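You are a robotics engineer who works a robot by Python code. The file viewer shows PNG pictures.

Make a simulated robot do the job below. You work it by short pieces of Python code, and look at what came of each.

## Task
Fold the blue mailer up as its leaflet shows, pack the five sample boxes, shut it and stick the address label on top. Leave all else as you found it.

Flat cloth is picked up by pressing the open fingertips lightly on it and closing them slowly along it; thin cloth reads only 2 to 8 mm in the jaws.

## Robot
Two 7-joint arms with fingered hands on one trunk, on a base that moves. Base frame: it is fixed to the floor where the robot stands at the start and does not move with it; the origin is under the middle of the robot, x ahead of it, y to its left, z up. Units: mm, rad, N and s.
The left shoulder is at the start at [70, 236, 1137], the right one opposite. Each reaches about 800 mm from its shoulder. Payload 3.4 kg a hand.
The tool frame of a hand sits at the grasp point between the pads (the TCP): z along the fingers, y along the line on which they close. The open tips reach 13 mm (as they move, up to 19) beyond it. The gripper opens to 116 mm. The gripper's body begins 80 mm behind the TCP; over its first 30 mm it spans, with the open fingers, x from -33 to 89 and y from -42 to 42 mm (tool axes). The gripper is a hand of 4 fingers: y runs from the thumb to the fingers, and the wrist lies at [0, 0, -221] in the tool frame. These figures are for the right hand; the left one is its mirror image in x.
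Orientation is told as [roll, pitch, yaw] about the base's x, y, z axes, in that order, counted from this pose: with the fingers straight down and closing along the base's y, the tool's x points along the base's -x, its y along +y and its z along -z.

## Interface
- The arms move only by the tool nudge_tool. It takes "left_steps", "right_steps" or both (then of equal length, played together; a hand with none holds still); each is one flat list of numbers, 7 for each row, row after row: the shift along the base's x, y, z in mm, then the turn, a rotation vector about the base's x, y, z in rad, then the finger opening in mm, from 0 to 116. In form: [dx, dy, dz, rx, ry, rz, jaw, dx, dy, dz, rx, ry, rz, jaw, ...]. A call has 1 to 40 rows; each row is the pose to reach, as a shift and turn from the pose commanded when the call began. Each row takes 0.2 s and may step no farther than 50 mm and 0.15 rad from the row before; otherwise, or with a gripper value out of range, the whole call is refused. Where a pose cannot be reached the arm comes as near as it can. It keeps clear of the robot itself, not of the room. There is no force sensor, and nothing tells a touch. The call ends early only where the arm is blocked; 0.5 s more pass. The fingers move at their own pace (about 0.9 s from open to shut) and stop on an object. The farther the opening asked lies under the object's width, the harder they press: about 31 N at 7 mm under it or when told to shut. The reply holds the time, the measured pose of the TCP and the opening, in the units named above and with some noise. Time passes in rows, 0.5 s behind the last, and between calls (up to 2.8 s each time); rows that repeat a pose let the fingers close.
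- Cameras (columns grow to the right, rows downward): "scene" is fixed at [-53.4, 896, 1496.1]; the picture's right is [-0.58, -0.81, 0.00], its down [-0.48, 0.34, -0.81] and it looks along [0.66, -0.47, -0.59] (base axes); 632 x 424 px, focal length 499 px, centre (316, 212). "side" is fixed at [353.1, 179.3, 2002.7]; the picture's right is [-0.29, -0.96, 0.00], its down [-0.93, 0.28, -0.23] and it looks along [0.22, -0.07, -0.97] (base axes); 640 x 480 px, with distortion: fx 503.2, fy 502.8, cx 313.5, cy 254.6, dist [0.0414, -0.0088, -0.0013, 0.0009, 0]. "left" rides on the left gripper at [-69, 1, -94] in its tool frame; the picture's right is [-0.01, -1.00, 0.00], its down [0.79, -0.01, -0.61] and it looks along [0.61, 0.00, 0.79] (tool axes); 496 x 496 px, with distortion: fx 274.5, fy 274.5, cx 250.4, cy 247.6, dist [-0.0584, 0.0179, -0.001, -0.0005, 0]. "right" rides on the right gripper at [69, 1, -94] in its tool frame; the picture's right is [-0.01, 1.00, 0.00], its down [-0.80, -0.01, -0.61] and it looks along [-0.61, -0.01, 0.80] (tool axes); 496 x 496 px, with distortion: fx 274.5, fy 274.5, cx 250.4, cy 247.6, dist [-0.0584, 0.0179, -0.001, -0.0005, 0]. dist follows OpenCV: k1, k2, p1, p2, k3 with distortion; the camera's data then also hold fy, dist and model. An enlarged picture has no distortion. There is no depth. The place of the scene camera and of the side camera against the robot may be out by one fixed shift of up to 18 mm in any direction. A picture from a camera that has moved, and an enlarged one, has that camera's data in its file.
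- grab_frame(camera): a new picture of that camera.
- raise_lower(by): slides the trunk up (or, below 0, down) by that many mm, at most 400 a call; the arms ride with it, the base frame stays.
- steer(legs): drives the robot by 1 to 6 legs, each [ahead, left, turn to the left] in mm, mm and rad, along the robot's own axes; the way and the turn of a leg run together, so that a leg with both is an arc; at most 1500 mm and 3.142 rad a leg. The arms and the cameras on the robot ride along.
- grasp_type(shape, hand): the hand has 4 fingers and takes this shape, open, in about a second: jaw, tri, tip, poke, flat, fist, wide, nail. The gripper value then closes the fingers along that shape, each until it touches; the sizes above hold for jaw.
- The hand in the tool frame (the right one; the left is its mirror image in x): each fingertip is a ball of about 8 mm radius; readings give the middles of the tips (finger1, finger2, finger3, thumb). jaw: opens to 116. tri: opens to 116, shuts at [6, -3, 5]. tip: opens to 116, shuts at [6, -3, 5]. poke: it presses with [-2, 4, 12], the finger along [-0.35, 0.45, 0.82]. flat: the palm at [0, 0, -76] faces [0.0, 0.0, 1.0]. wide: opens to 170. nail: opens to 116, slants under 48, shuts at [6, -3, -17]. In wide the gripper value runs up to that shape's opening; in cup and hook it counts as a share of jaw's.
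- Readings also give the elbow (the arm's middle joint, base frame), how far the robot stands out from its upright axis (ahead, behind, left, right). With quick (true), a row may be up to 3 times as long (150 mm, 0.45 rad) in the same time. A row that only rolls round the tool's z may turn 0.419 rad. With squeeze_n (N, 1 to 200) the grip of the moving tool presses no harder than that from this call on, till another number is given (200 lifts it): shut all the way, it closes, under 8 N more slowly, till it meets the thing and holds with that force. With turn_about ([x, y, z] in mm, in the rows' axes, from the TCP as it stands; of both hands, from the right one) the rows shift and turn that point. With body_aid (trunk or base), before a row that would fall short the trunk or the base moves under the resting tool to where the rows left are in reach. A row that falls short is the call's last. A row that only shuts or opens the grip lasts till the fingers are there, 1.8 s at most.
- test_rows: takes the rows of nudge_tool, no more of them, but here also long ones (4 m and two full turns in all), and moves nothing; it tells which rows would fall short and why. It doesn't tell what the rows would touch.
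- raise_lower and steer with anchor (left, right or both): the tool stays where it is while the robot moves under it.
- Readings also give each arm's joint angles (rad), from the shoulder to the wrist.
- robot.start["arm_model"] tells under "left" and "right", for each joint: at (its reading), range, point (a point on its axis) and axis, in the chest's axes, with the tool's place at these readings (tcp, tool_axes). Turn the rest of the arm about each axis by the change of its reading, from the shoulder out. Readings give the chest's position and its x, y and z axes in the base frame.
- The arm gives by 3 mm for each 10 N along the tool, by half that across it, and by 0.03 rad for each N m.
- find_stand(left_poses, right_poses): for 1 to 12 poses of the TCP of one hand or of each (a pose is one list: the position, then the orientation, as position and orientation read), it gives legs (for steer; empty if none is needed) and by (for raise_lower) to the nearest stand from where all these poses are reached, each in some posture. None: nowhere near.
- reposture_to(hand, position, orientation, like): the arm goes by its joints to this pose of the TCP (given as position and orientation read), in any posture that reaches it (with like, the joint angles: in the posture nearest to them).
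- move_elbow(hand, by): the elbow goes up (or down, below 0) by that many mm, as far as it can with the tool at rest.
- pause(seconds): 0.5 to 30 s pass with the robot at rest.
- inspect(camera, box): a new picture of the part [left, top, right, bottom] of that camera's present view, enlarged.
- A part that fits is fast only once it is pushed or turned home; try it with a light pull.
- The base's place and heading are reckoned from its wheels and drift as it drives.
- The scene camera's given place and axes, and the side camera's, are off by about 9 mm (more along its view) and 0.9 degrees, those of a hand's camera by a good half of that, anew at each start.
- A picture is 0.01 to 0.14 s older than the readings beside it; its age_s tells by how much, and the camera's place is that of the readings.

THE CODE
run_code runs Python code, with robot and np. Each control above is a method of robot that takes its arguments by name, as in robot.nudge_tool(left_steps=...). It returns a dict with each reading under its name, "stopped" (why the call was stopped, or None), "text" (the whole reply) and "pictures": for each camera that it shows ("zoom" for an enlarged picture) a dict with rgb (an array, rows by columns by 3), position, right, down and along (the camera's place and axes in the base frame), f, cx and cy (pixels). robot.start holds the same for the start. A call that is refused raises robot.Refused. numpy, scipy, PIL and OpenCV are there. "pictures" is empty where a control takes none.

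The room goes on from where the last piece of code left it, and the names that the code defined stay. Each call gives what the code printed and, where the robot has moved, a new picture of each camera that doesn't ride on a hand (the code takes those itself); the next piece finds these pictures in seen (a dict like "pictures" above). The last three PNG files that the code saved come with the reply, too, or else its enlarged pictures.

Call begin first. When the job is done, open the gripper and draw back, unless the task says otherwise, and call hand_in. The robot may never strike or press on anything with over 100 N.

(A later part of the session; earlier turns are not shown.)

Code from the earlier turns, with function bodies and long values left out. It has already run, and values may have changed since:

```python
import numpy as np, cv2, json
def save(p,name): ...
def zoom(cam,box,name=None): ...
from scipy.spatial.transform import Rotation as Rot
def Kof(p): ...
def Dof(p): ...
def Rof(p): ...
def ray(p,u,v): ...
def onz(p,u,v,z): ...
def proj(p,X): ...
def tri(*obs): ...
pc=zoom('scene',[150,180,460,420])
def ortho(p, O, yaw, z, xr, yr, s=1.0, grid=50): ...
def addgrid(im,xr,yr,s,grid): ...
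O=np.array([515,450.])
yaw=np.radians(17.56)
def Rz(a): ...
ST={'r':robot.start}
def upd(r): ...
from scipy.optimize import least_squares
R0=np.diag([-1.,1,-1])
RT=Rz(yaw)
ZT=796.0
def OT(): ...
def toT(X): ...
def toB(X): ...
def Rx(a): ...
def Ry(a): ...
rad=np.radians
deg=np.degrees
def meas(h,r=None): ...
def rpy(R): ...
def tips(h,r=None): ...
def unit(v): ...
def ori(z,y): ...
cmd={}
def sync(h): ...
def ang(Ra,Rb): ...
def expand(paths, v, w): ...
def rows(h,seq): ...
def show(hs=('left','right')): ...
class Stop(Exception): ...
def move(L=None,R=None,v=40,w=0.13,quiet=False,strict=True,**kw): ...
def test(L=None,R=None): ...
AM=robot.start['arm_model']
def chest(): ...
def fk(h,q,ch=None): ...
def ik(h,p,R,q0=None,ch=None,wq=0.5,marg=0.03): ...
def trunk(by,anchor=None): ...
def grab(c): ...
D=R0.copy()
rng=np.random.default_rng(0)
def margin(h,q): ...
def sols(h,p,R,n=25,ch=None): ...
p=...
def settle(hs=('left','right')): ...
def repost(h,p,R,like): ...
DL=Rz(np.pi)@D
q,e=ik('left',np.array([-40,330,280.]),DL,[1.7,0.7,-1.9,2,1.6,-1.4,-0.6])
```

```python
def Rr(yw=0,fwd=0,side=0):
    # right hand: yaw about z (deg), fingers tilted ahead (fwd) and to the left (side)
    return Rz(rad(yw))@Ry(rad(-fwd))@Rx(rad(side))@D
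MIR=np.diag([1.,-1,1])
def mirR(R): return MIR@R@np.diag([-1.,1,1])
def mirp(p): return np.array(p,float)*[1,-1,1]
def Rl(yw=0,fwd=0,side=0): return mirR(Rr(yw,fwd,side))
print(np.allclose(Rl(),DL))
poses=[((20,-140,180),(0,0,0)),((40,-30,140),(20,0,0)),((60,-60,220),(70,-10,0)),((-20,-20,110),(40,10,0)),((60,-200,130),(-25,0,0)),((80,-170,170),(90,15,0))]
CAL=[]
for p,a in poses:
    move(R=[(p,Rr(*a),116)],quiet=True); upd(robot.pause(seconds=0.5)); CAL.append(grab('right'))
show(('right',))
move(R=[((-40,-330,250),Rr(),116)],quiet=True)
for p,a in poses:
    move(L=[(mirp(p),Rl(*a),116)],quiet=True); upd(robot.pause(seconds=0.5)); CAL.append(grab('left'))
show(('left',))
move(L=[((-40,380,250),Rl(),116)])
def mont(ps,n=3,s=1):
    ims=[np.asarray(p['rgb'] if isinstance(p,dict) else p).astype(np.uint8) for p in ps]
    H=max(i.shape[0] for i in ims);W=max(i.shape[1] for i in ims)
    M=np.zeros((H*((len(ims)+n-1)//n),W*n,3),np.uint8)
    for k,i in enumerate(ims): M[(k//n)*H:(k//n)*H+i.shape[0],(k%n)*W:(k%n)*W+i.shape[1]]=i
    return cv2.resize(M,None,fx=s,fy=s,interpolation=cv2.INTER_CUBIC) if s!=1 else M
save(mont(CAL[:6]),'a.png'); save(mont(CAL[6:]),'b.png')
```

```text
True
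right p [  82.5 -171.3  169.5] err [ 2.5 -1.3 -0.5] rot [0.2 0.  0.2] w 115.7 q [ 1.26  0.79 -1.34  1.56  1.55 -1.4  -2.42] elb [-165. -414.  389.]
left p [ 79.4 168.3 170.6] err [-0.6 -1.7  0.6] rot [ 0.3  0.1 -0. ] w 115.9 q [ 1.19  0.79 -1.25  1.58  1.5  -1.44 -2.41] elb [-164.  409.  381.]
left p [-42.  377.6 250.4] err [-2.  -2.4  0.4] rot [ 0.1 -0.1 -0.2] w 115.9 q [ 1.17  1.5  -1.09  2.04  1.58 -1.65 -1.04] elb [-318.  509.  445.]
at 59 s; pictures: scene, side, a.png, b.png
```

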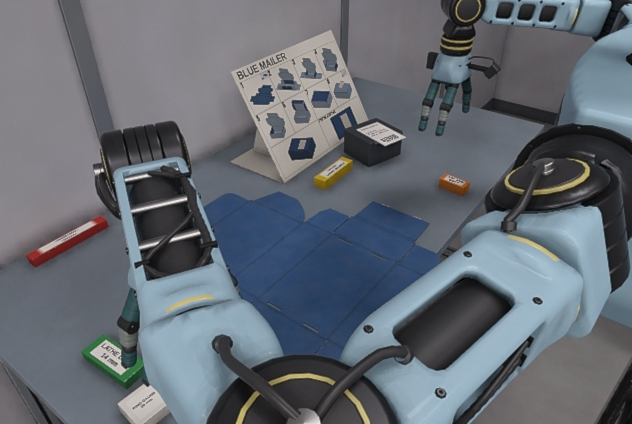

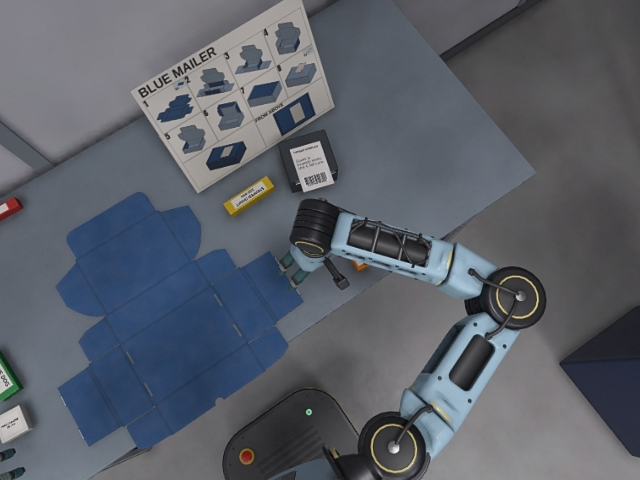

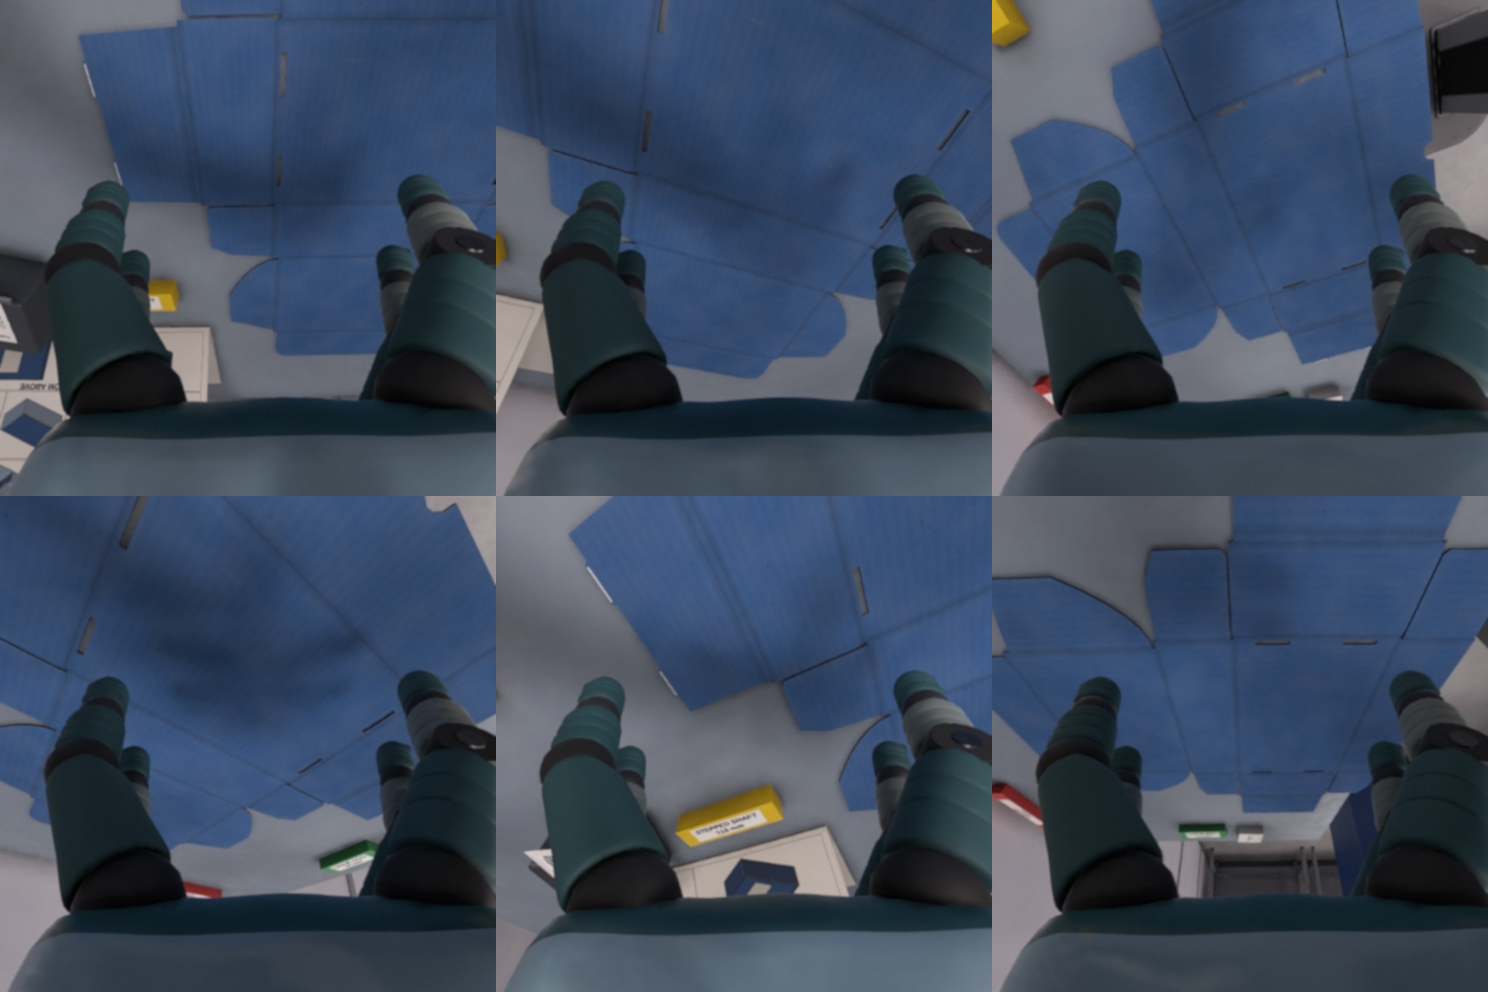

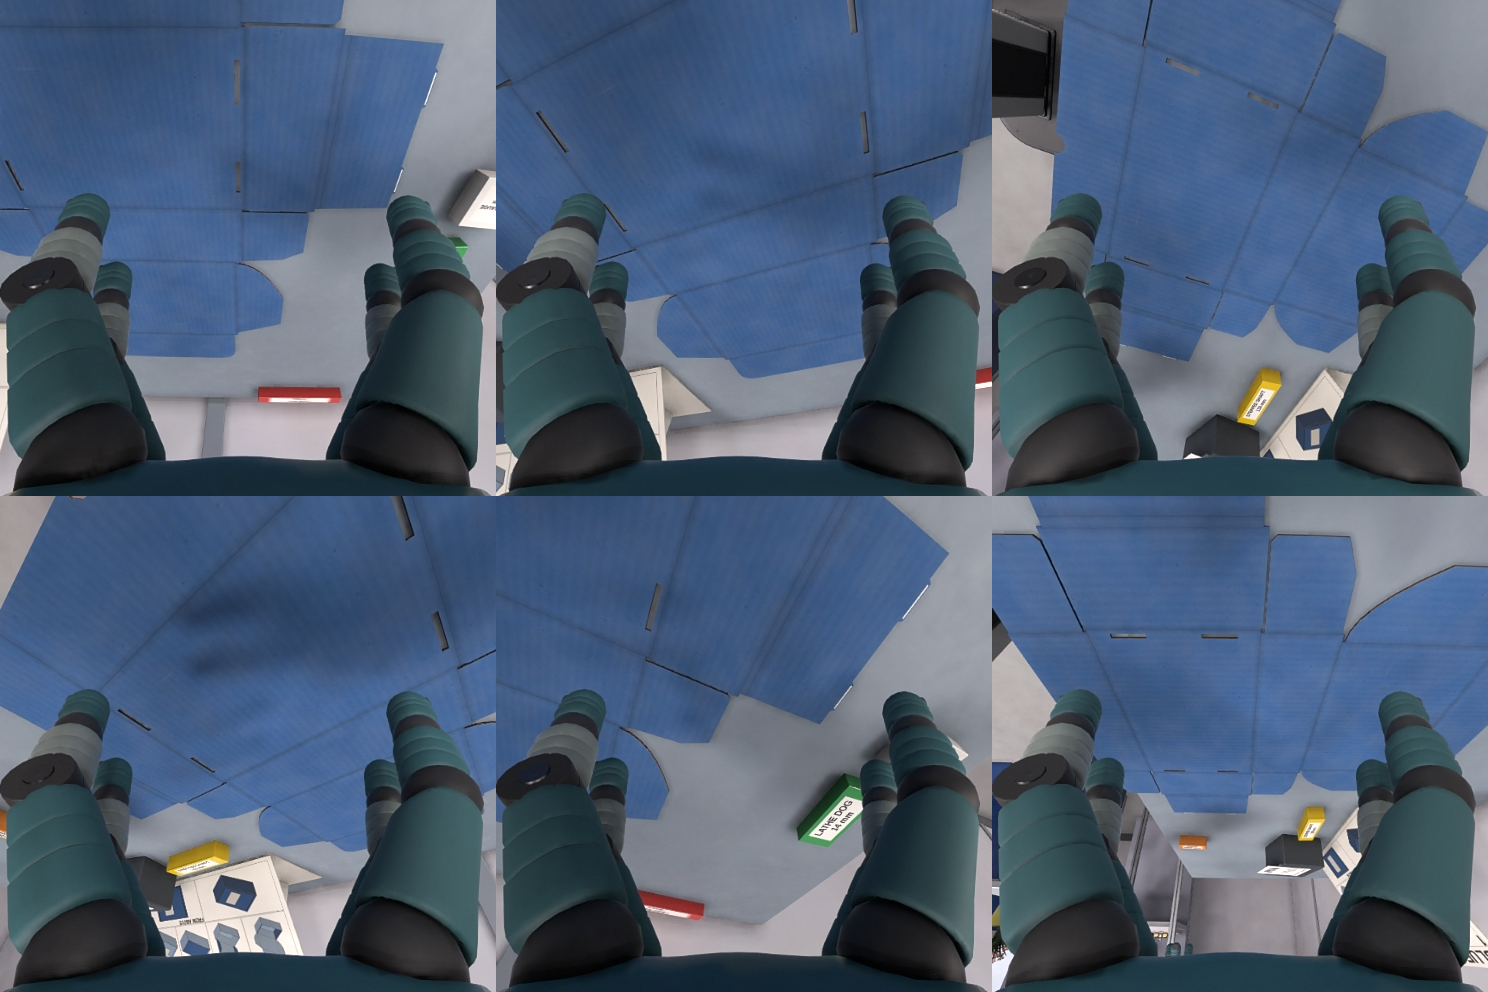

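```python
ps=dict(zoom('side',[40,180,320,460])); ps['cam']='side'
pc['cam']='scene'
def blue(im):
    f=im.astype(np.float32)+3; return np.clip((f[...,2]-f[...,0])/(f[...,2]+f[...,0]),0.1,0.4)
feats=[(-45,-121),(42,-121),(-45,121),(42,121),(-79,-289),(73,-289),(-77,289),(76,289),(228,-186),(288,-186),(230,183),(290,183),(145,-195),(145,195),(161,-125),(163,122),(81,-204),(83,203),(-85,-204),(-84,205),(318,-115),(318,112),(390,-108),(390,104),(-158,0),(-145,-197),(-145,198)]
masks={}
for c,poly in (('right',[[(35,496),(35,250),(80,172),(135,172),(160,250),(190,380),(355,380),(370,240),(390,165),(445,165),(496,230),(496,496)]]),('left',[[(0,496),(0,250),(55,185),(115,185),(140,260),(170,440),(325,440),(358,260),(380,188),(440,188),(496,280),(496,496)]])):
    m=np.full((496,496,3),255,np.uint8); cv2.fillPoly(m,[np.array(poly[0])],(0,0,0)); masks[c]=m
obs=[]
S=2.0
views=CAL+[ps,pc]
for vi,p in enumerate(views):
    for fi,(fx,fy) in enumerate(feats):
        ref=blue(ortho(ps,O,yaw,797,(fx-22,fx+22),(fy-22,fy+22),S,0))
        if p['cam'] in masks: mk=masks[p['cam']]
        else: mk=np.full_like(np.asarray(p['rgb']),255)
        big=blue(ortho(p,O,yaw,797,(fx-42,fx+42),(fy-42,fy+42),S,0))
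        res=cv2.matchTemplate(big,ref,cv2.TM_CCOEFF_NORMED); _,sc,_,loc=cv2.minMaxLoc(res)
        gx=fx-(loc[1]/S-20); gy=fy-(loc[0]/S-20)
        mm=ortho({**p,'rgb':mk},O,yaw,797,(gx-22,gx+22),(gy-22,gy+22),0.5,0)
        X=toB([gx,gy,797-ZT]); dist=np.linalg.norm(X-p['position'])
        if sc>0.7 and mm.min()>200 and (dist<520 or p['cam'] not in masks): obs.append((vi,fi,proj(p,X)[0],sc))
print(len(obs),np.bincount([o[0] for o in obs]))
cams=['right','left','side','scene']
def corr(p,c):
    q=dict(p); Rm=Rof(p); q['position']=np.array(p['position'])+Rm.T@c[:3]; Rn=Rot.from_rotvec(c[3:]/1000).as_matrix()@Rm
    q['right'],q['down'],q['along']=Rn; return q
def resid(x):
    C={c:x[6*i:6*i+6] for i,c in enumerate(cams)}; z=x[24:27]; F=x[27:].reshape(-1,2); out=[]
    V=[corr(p,C[p['cam']]) for p in views]
    for vi,fi,uv,sc in obs:
        X=toB([F[fi,0],F[fi,1],z[0]+z[1]*F[fi,0]/1000+z[2]*F[fi,1]/1000]); e=proj(V[vi],X)[0]-uv
        out+=list(e*np.linalg.norm(X-V[vi]['position'])/V[vi]['f'])
    return np.r_[out,x[:24]*0.05,(F-np.array(feats)).ravel()*0.01,z[1:]*0.3]
x0=np.r_[np.zeros(24),1,0,0,np.array(feats,float).ravel()]
s=least_squares(resid,x0,loss='soft_l1',f_scale=0.7,max_nfev=30)
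print(np.std(resid(x0)[:2*len(obs)]),np.std(s.fun[:2*len(obs)]),np.median(np.abs(s.fun[:2*len(obs)])))
CC={c:s.x[6*i:6*i+6] for i,c in enumerate(cams)}; print(CC); print(s.x[24:27]); print((s.x[27:].reshape(-1,2)-feats).T)
```

```text
139 [ 9  6 11  6  4  7  9  6 12  7  5  6 25 26]
9.642446954768742 1.0731289252436749 0.3293947390497094
{'right': array([-5.836,  3.88 , -6.435, -3.881,  0.105, -5.95 ]), 'left': array([ 0.96 , -4.753, -2.844,  9.01 ,  2.806,  6.9  ]), 'side': array([-13.166,  -9.534,  11.553,  -1.03 ,   3.521,   4.197]), 'scene': array([-8.01 , -0.946,  5.902, -4.498,  1.888, -4.056])}
[ 7.886 -2.193 -1.399]
[[17.323 16.457 16.353 14.661 17.743 16.381 16.246 13.434 14.49  13.388 13.609 12.468 15.34  13.343 14.979 13.776 16.2   13.815 17.819 15.947 12.881 12.466
  12.517 11.508 17.9   18.444 17.626]
 [ 5.355  5.986  2.501  3.192  7.763  8.353  1.093  1.461  8.039  7.824  3.497  3.887  7.557  2.849  7.215  3.124  7.406  2.775  6.243  1.448  7.668  5.139
   7.457  5.169  3.145  5.975  0.484]]
at 59 s; pictures: 070_zoom.png
```

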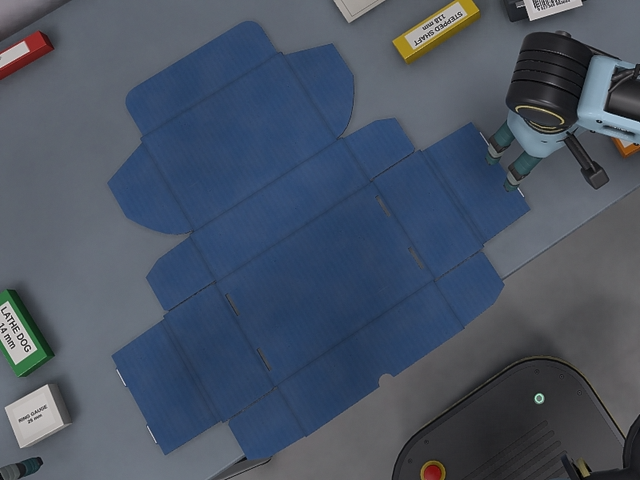

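```python
def fix(p): 
    q=corr(p,CC[p['cam']]); return q
def G(c): return fix(grab(c))
def Z(c,box):
    p=dict(zoom(c,box)); p['cam']=c; return fix(p)
def shape(h,s):
    r=upd(robot.grasp_type(shape=s,hand=h)); cmd[h][2]=170 if s=='wide' else 116; return r
settle()
move(L=[((0,150,200),Rl(90,25),116)],R=[((0,-90,190),Rr(90,0),116)])
ims=[]
def snap(tag):
    p=G('left'); im=np.ascontiguousarray(np.asarray(p['rgb'])); 
    for t in proj(p,toB(tips('right'))): cv2.drawMarker(im,tuple(int(round(a)) for a in t),(255,255,0),cv2.MARKER_CROSS,5,1)
    cv2.putText(im,tag,(5,20),0,0.7,(255,255,0),2); ims.append(im); print(tag,ST['r']['right_width'],ST['r']['right_fingertips'])
snap('jaw116')
save(ims[0],'a.png')
```

```text
left p [  0.7 151.  199.1] err [ 0.7  1.  -0.9] rot [ 0.1  0.1 -0. ] w 115.9 q [ 1.1   1.05 -1.2   1.97  1.63 -1.29 -2.3 ] elb [-217.  456.  394.]
right p [  2.9 -88.2 194.4] err [2.9 1.8 4.4] rot [0.1 0.1 0.2] w 115.7 q [ 1.31  0.58 -1.4   1.83  1.37 -1.65 -1.92] elb [-131. -364.  395.]
jaw116 115.7 [[18.6, 66.1, 4.7], [-19.0, 65.8, 4.9], [-18.9, -66.6, 4.3], [19.2, -66.8, 4.9]]
at 63 s; pictures: scene, side, a.png
```

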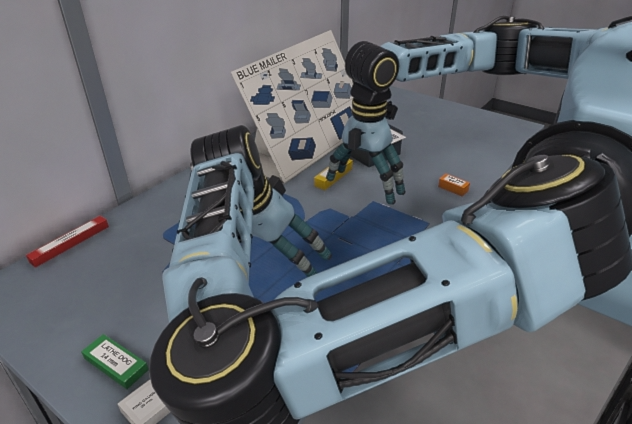

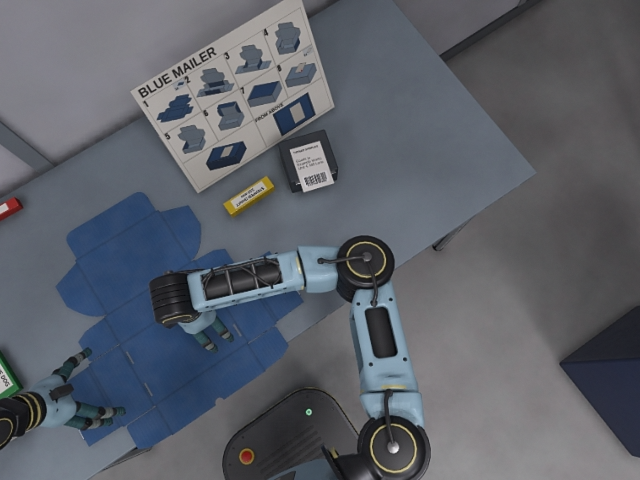

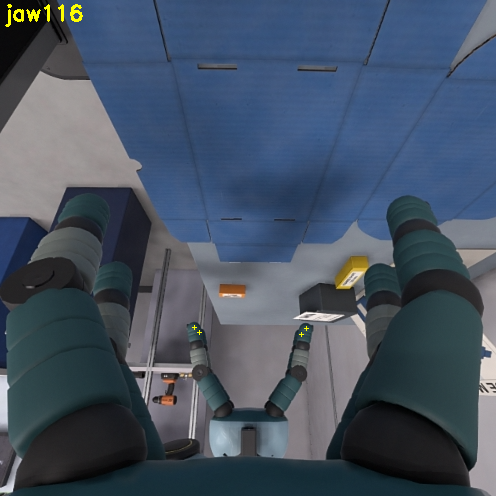

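```python
upd(robot.pause(seconds=1)); show(); print(chest()[0])
ims=[]
def snap(tag):
    p=Z('left',[170,300,330,460]); im=np.ascontiguousarray(np.asarray(p['rgb'])[::-1,::-1]); H,W=im.shape[:2]
    for t in proj(p,toB(tips('right'))): cv2.drawMarker(im,(int(W-1-t[0]),int(H-1-t[1])),(255,255,0),cv2.MARKER_CROSS,5,1)
    cv2.putText(im,tag,(5,20),0,0.7,(255,255,0),2); ims.append(im); print(tag,ST['r']['right_width'],ST['r']['right_fingertips'])
def jaw(L=None,R=None,**kw):
    return move(L=None if L is None else [(None,None,L)]*2,R=None if R is None else [(None,None,R)]*2,quiet=True,**kw)
snap('jaw116')
for j in (50,0):
    jaw(R=j); snap('jaw%d'%j)
shape('right','nail')
for j in (46,25,0):
    jaw(R=j); snap('nail%d'%j)
save(mont(ims),'a.png'); ims=[]
for sname in ('poke','flat','fist','wide'):
    shape('right',sname); snap(sname)
shape('right','tip'); jaw(R=0); snap('tip0')
shape('right','tri'); jaw(R=0); snap('tri0')
shape('right','jaw')
save(mont(ims),'b.png')
```

```text
left p [  1.1 151.3 199. ] err [ 1.1  1.3 -1. ] rot [ 0.2  0.1 -0. ] w 115.9 q [ 1.1   1.05 -1.2   1.97  1.63 -1.29 -2.3 ] elb [-217.  456.  394.]
right p [  3.3 -87.9 193.9] err [3.3 2.1 3.9] rot [-0.1 -0.   0. ] w 115.7 q [ 1.31  0.57 -1.4   1.83  1.37 -1.65 -1.92] elb [-131. -364.  395.]
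[-433.88    -0.206  454.1  ]
jaw116 115.7 [[18.6, 66.1, 4.7], [-19.0, 65.8, 4.9], [-18.9, -66.6, 4.3], [19.2, -66.8, 4.9]]
jaw50 48.8 [[18.8, 32.4, 4.8], [-19.6, 32.2, 4.7], [-18.9, -31.1, 5.2], [19.0, -32.9, 5.2]]
jaw0 0.0 [[18.2, 6.9, 4.0], [-18.8, 5.4, 3.8], [-18.8, -4.7, 3.5], [19.5, -1.4, 3.2]]
nail46 45.4 [[19.0, 27.3, -13.4], [-19.5, 26.4, -13.9], [-19.7, -27.4, -14.0], [18.5, -28.4, -14.0]]
nail25 24.8 [[19.1, 20.9, -17.4], [-18.3, 21.1, -16.6], [-19.1, -21.0, -17.0], [19.1, -20.2, -17.4]]
nail0 0.2 [[19.2, 5.3, -17.4], [-19.2, 4.9, -19.1], [-19.1, -5.0, -19.5], [19.1, -3.3, -18.7]]
poke 0.2 [[19.4, 12.0, -18.7], [-18.8, 11.1, -18.0], [-19.6, -11.8, -18.9], [2.9, 2.2, 5.3]]
flat 0.2 [[18.5, 18.9, 14.5], [-19.2, 10.9, 12.8], [-19.2, -10.6, 11.2], [8.6, 18.4, 2.7]]
fist 0.2 [[20.0, -15.6, 2.0], [-19.3, 6.7, 11.4], [-19.6, -0.7, 10.1], [7.4, -2.2, 6.5]]
wide 142.4 [[19.8, 77.3, -0.6], [-19.2, 78.3, -0.3], [-19.4, -69.9, 4.2], [17.0, -90.3, -10.0]]
tip0 0.0 [[19.0, 4.9, 4.6], [-18.6, 4.9, 4.8], [-19.0, -5.0, 4.0], [18.4, -2.8, 4.2]]
tri0 0.0 [[18.6, 6.7, 4.2], [-18.8, 5.2, 4.1], [-19.5, -4.4, 3.5], [18.9, -1.9, 2.8]]
at 91 s; pictures: scene, side, a.png, b.png
```

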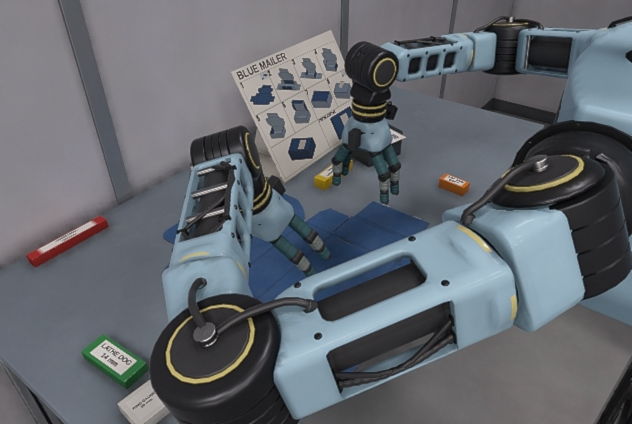

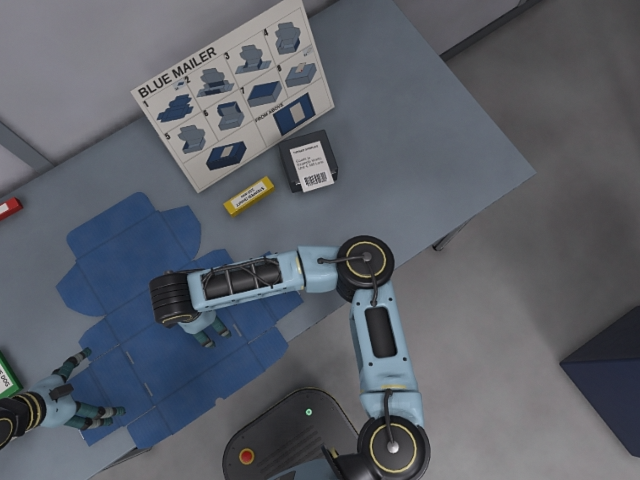

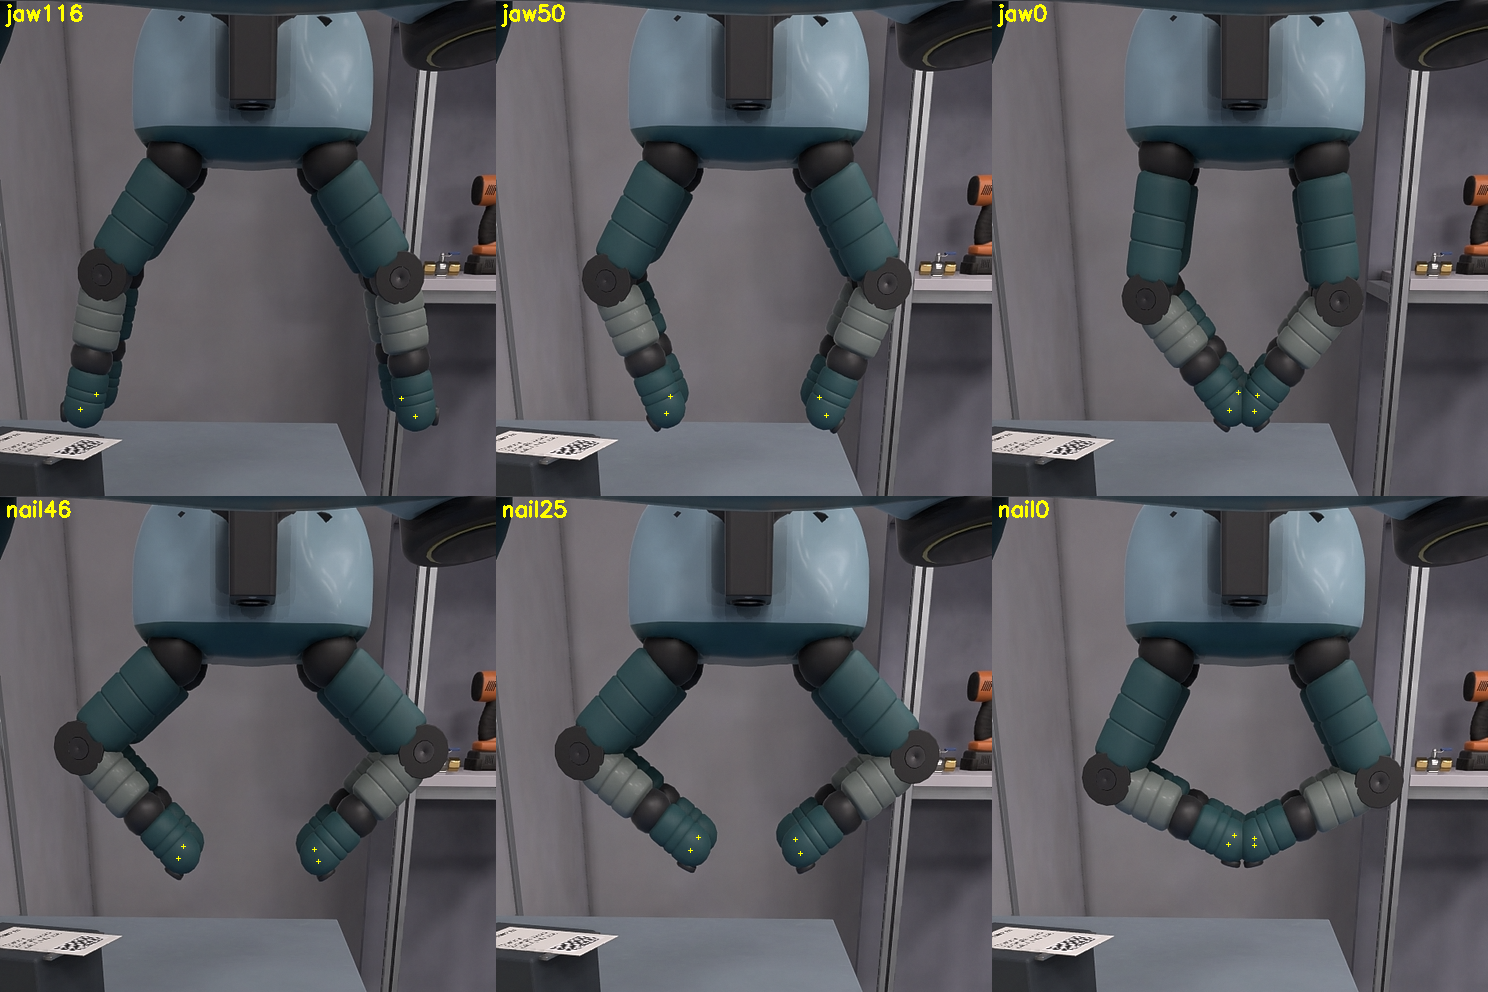

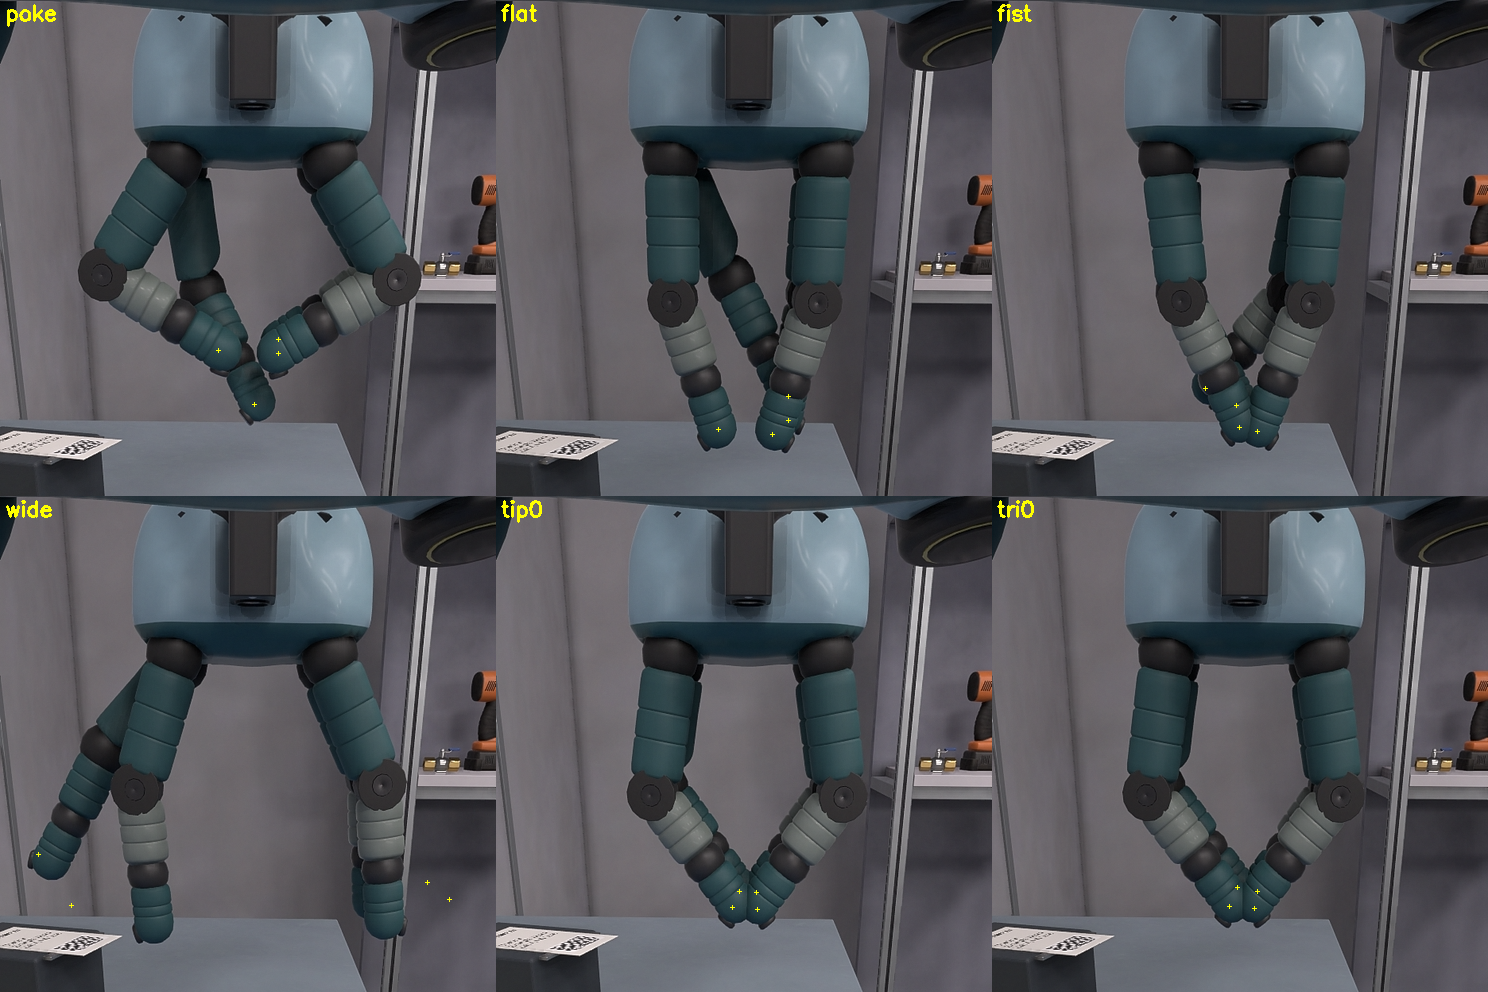

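```python
def avg(h,n=3):
    P=[];Rs=[]
    for i in range(n):
        upd(robot.pause(seconds=0.5)); p,R=meas(h); P.append(p);Rs.append(R)
    return np.mean(P,0),Rot.from_matrix(Rs).mean().as_matrix()
def true_up(hs,n=2,quiet=False):
    # free air only: take the measured pose as the commanded one, then go to the wanted pose again
    if isinstance(hs,str): hs=(hs,)
    want={h:list(cmd[h]) for h in hs}
    P={h:[] for h in hs}
    for i in range(n):
        upd(robot.pause(seconds=0.5))
        for h in hs: P[h].append(meas(h))
    for h in hs:
        cmd[h][0]=np.mean([a for a,b in P[h]],0); cmd[h][1]=Rot.from_matrix([b for a,b in P[h]]).mean().as_matrix()
    return move(L=[want['left']] if 'left' in hs else None,R=[want['right']] if 'right' in hs else None,quiet=quiet)
move(R=[((-40,-330,250),Rr(),116)],quiet=True)
move(L=[((15,10,60),Rl(45),110),((15,10,30),None,None)]); true_up('left')
for z in (26,24,23,22,21,20,19,18):
    move(L=[((15,10,z),None,None)],quiet=True); p,R=avg('left',2); print(z,p.round(2),tips('left')[:,2].round(1),np.array(ST['r']['left_fingertips'])[:,2],ST['r']['left_width'])
```

```text
left p [16.1  9.8 31.4] err [ 1.1 -0.2  1.4] rot [0.2 0.3 0.1] w 109.8 q [ 1.05  0.24 -1.51  1.37  1.09 -1.41 -1.2 ] elb [-129.  272.  316.]
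left p [15.9  9.7 31.2] err [ 0.9 -0.3  1.2] rot [0.2 0.3 0. ] w 110.0 q [ 1.05  0.25 -1.51  1.37  1.09 -1.4  -1.2 ] elb [-128.  270.  320.]
26 [15.15 11.1  26.75] [20.8 21.8 21.2 21.9] [5.5 4.3 4.7 4.2] 110.0
24 [16.82  9.89 23.1 ] [17.8 18.8 18.2 18.9] [5.5 4.3 4.7 4.2] 110.0
23 [16.56 10.91 23.4 ] [18.1 19.1 18.5 19.2] [5.5 4.3 4.7 4.2] 110.0
22 [16.15 10.94 22.6 ] [17.3 18.3 17.7 18.4] [5.5 4.3 4.7 4.2] 110.0
21 [15.97  9.68 20.5 ] [15.2 16.2 15.6 16.3] [5.5 4.3 4.7 4.2] 110.0
20 [16.4  10.07 20.1 ] [14.8 15.8 15.2 15.9] [5.5 4.3 4.7 4.2] 110.0
19 [16.19 10.4  19.4 ] [14.1 15.1 14.5 14.5] [5.5 4.3 4.7 4.8] 110.6
18 [16.59 10.33 19.2 ] [15.8 15.7 14.4 13.3] [3.5 3.7 4.7 5.7] 109.3
at 111 s; pictures: scene, side
```

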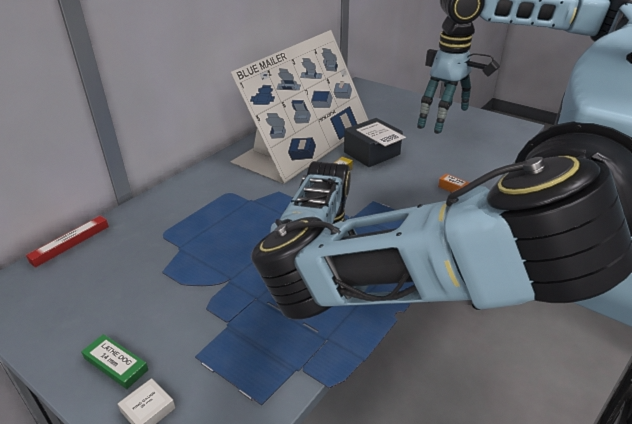

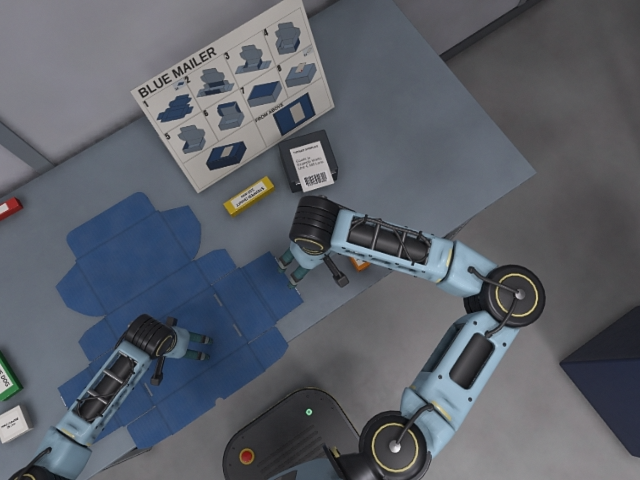

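```python
for z in (17,16,15,14,16,18,19,20,22,30):
    move(L=[((15,10,z),None,None)],quiet=True); p,R=meas('left'); print(z,p.round(2),tips('left')[:,2].round(1),np.array(ST['r']['left_fingertips']).round(1).tolist(),ST['r']['left_width'],chest()[0][2].round(1))
```

```text
17 [17.1   8.96 18.9 ] [15.4 13.9 14.2 13.1] [[-19.4, 63.3, 3.5], [18.6, 62.4, 5.1], [18.4, -63.3, 4.7], [-19.1, -63.3, 5.7]] 109.5 451.9
16 [16.94  9.11 19.  ] [13.9 14.2 14.8 13. ] [[-19.2, 62.8, 5.2], [18.6, 62.4, 5.1], [18.5, -63.5, 4.1], [-19.1, -63.3, 5.7]] 111.6 451.8
15 [16.45 10.21 21.3 ] [13.8 14.6 13.9 14.4] [[-19.1, 55.6, 7.6], [19.3, 54.5, 7.0], [18.2, -54.8, 7.3], [-19.5, -57.0, 6.6]] 106.9 451.4
14 [16.14  9.58 20.1 ] [13.8 14.6 13.9 14.7] [[-18.5, 58.0, 6.3], [19.2, 59.0, 5.7], [19.2, -56.7, 6.2], [-18.6, -60.5, 5.2]] 108.4 451.4
16 [16.05  9.61 19.8 ] [13.2 13.7 14.1 14.5] [[-18.9, 58.6, 6.3], [18.9, 59.9, 6.0], [19.1, -57.3, 5.9], [-18.4, -61.2, 5.4]] 109.4 451.3
18 [15.9  11.12 20.7 ] [15.5 16.5 15.7 15.3] [[-18.5, 60.1, 5.0], [19.2, 60.1, 4.2], [18.8, -59.6, 5.2], [-18.4, -61.2, 5.4]] 109.6 452.1
19 [15.48 11.15 19.1 ] [14.3 13.6 13.8 13.8] [[-19.1, 60.6, 4.6], [18.9, 60.6, 5.4], [18.3, -61.2, 5.5], [-18.4, -61.2, 5.4]] 110.0 452.1
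20 [15.76 11.69 20.9 ] [15.8 15.8 15.4 17.1] [[-18.1, 63.3, 5.1], [18.8, 62.2, 5.1], [19.4, -61.7, 5.5], [-19.6, -63.5, 3.8]] 108.9 452.2
22 [17.42 10.64 22.2 ] [18.1 17.1 17.5 17.5] [[-19.2, 63.1, 4.1], [18.8, 62.2, 5.1], [19.0, -63.2, 4.7], [-18.8, -62.5, 4.7]] 110.3 452.2
30 [16.57 10.28 29.6 ] [25.4 24.6 25.  24.8] [[-19.2, 63.1, 4.1], [18.8, 62.2, 5.1], [19.0, -63.2, 4.7], [-18.8, -62.5, 4.7]] 110.3 452.2
at 118 s; pictures: scene, side
```

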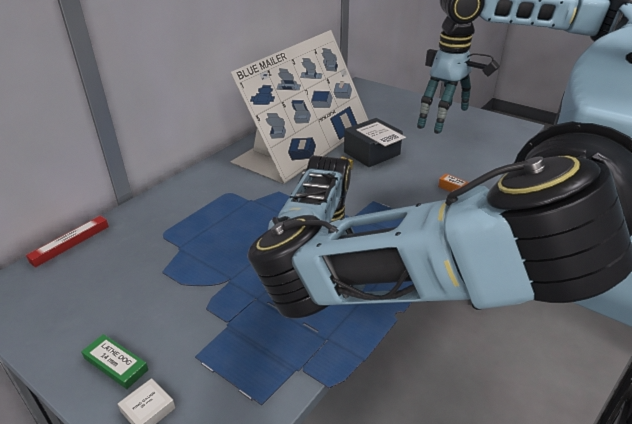

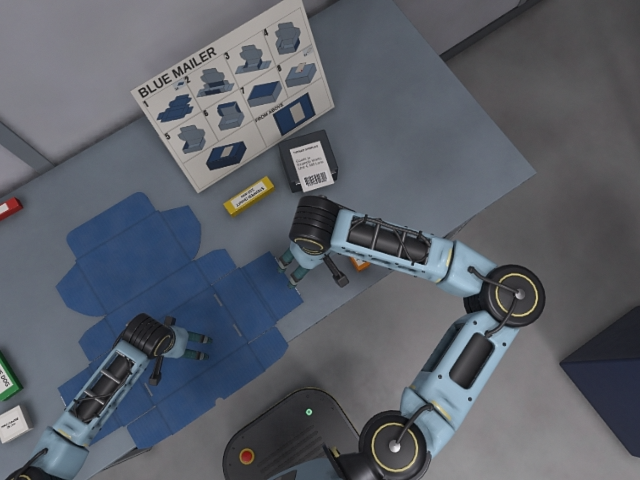

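```python
def resid2(x): return np.r_[resid(x),(x[24]-6.6)*5]
# drop outliers
e=s.fun[:2*len(obs)].reshape(-1,2); keep=np.linalg.norm(e,axis=1)<2.0; print((~keep).sum()); obs=[o for o,k in zip(obs,keep) if k]
s2=least_squares(resid2,s.x,loss='soft_l1',f_scale=0.7,max_nfev=30)
print(np.std(s2.fun[:2*len(obs)])); CC={c:s2.x[6*i:6*i+6] for i,c in enumerate(cams)}; print(CC,s2.x[24:27])
F=s2.x[27:].reshape(-1,2); print(F[:8])
want={h:(toB(cmd[h][0]),RT@cmd[h][1]) for h in cmd}
cen=F[:4].mean(0); dv=(F[6]+F[7]-F[4]-F[5]); dy=-np.arctan2(dv[0],dv[1]); print(cen,deg(dy))
O=toB([cen[0],cen[1],0])[:2]; yaw=yaw+dy; RT=Rz(yaw); ZT=800.8
for h in cmd: cmd[h][0]=toT(want[h][0]); cmd[h][1]=RT.T@want[h][1]
print(O,deg(yaw))
def orT(p,z,xr,yr,s=2,grid=50): return ortho(p,O,yaw,ZT+z,xr,yr,s,grid)
save(orT(fix(CAL[8]),1.8,(-180,400),(-310,310),2,20),'a.png')
save(orT(fix(ps),1.8,(-180,400),(-310,310),2,20),'b.png')
```

```text
14
0.5006126205626179
{'right': array([-5.466,  3.005, -4.772, -3.254,  0.145, -3.988]), 'left': array([ 0.329, -7.455, -0.72 , 13.166,  1.757,  7.856]), 'side': array([-17.559,  -7.842,  14.797,  -2.208,   0.86 ,   6.008]), 'scene': array([-6.739,  3.304, 10.411, -7.249,  3.074, -4.486])} [ 6.635  0.413 -1.585]
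[[ -27.449 -115.26 ]
 [  58.671 -114.646]
 [ -28.613  123.209]
 [  56.245  124.09 ]
 [ -60.564 -280.85 ]
 [  89.524 -279.908]
 [ -60.739  288.655]
 [  88.724  289.451]]
[14.714  4.348] 0.04907816460533841
[527.716 458.585] 17.609078164605336
at 118 s; pictures: a.png, b.png
```

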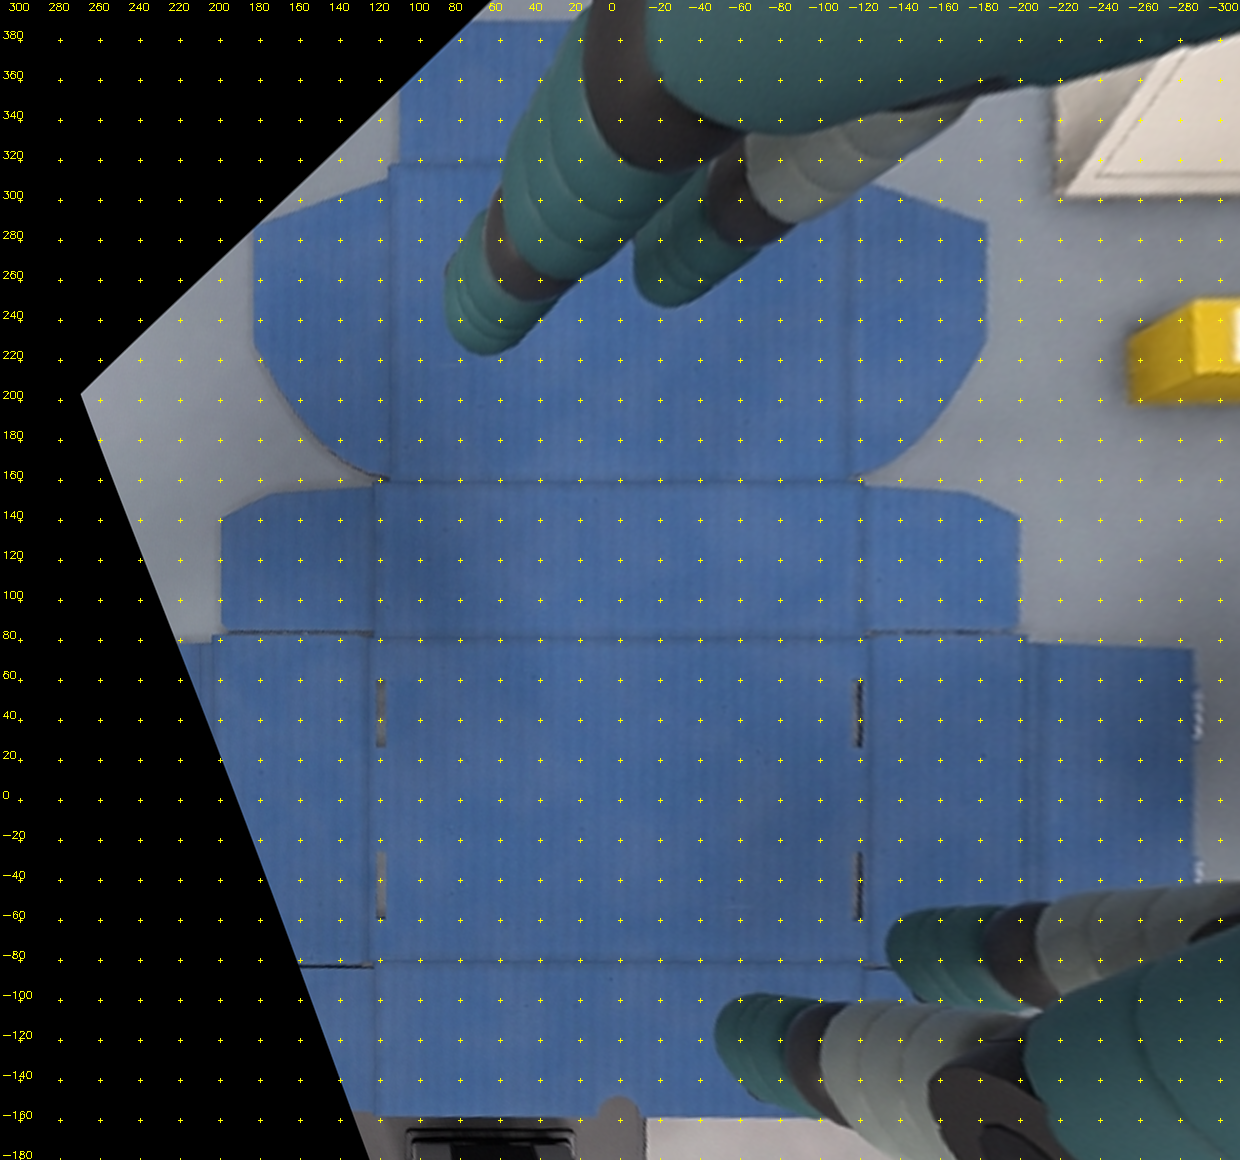

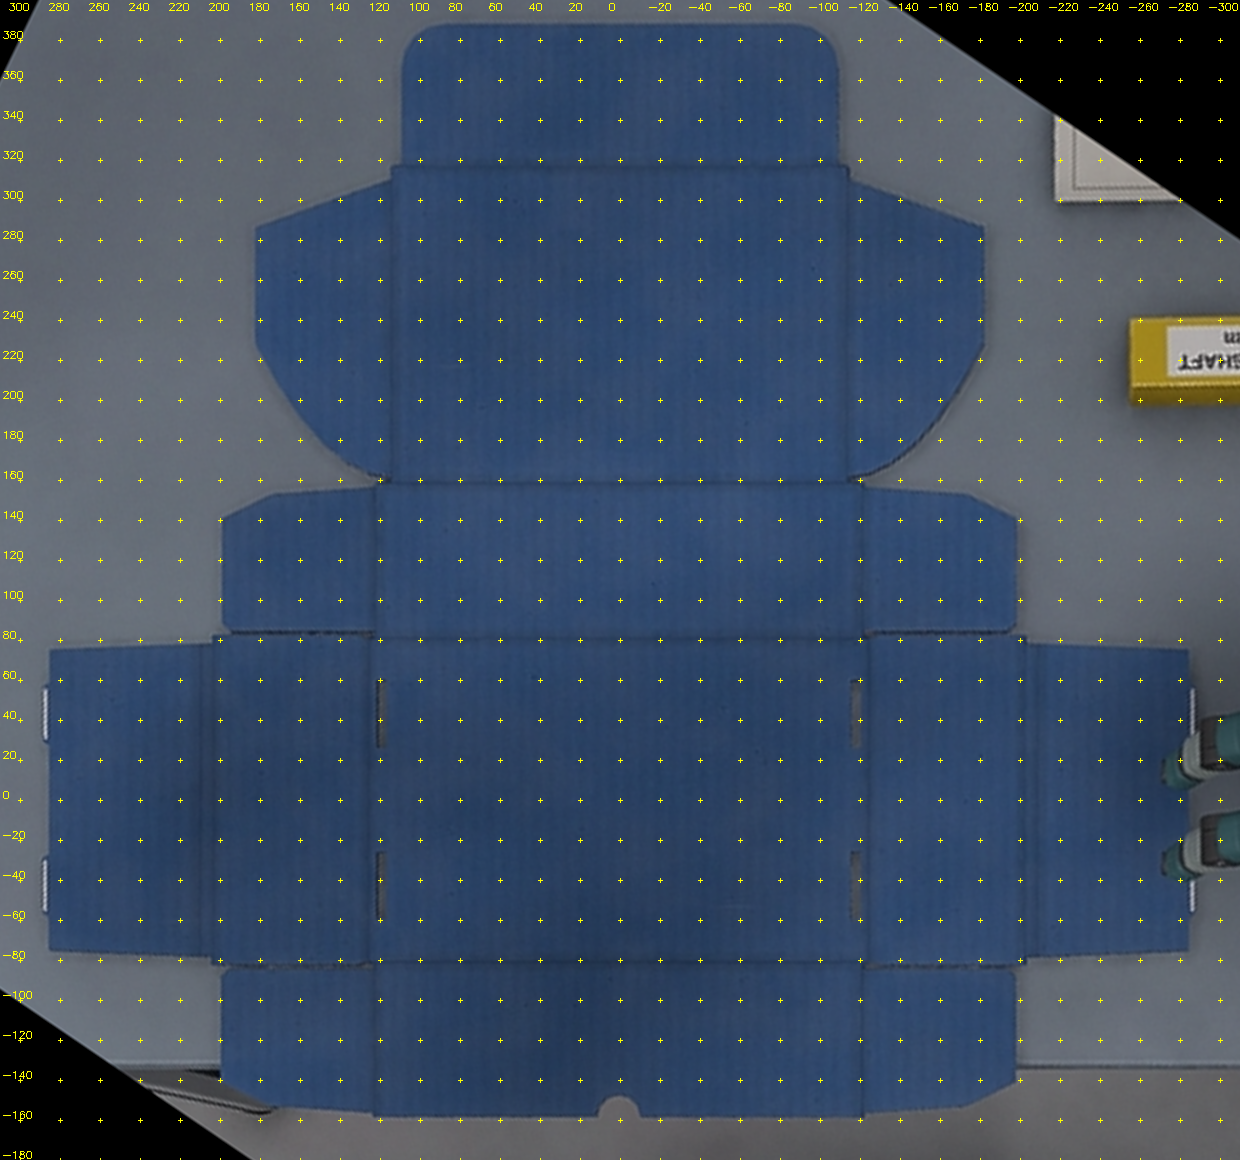

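```python
move(L=[((0,0,150),None,116),((-15,120,190),Rl(90,25),116)],quiet=True)
shape('right','nail')
move(R=[((-15,-30,262),Rr(90,0),46)]); jaw(R=46)
p=G('left'); t=tips('right'); uv=proj(p,toB(t)); print(t,uv,toT(p['position']))
c=uv.mean(0); pz=Z('left',[c[0]-60,c[1]-70,c[0]+60,c[1]+50]); im=np.ascontiguousarray(np.asarray(pz['rgb']))
for tt in t:
    a=np.linspace(0,2*np.pi,40); pts=proj(pz,toB(tt+8*np.c_[np.cos(a),0*a,np.sin(a)]))
    for q in pts: cv2.circle(im,(int(q[0]),int(q[1])),0,(255,255,0),1)
save(mont([np.asarray(pz['rgb'])[::-1,::-1],im[::-1,::-1]],2,1.6),'a.png')
```

```text
right p [-13.  -31.3 263.5] err [ 2.  -1.3  1.5] rot [ 0.   0.3 -0.2] w 46.0 q [ 1.44  0.36 -1.34  1.7   1.48 -1.77 -1.83] elb [-119. -312.  426.]
[[-40.922 -49.8   277.667]
 [-41.265 -11.998 277.77 ]
 [ 14.737 -12.429 278.134]
 [ 14.877 -50.43  277.632]] [[214.323 432.25 ]
 [208.295 440.582]
 [284.231 441.859]
 [278.993 432.786]] [-13.303 227.787 238.818]
at 126 s; pictures: scene, side, a.png
```

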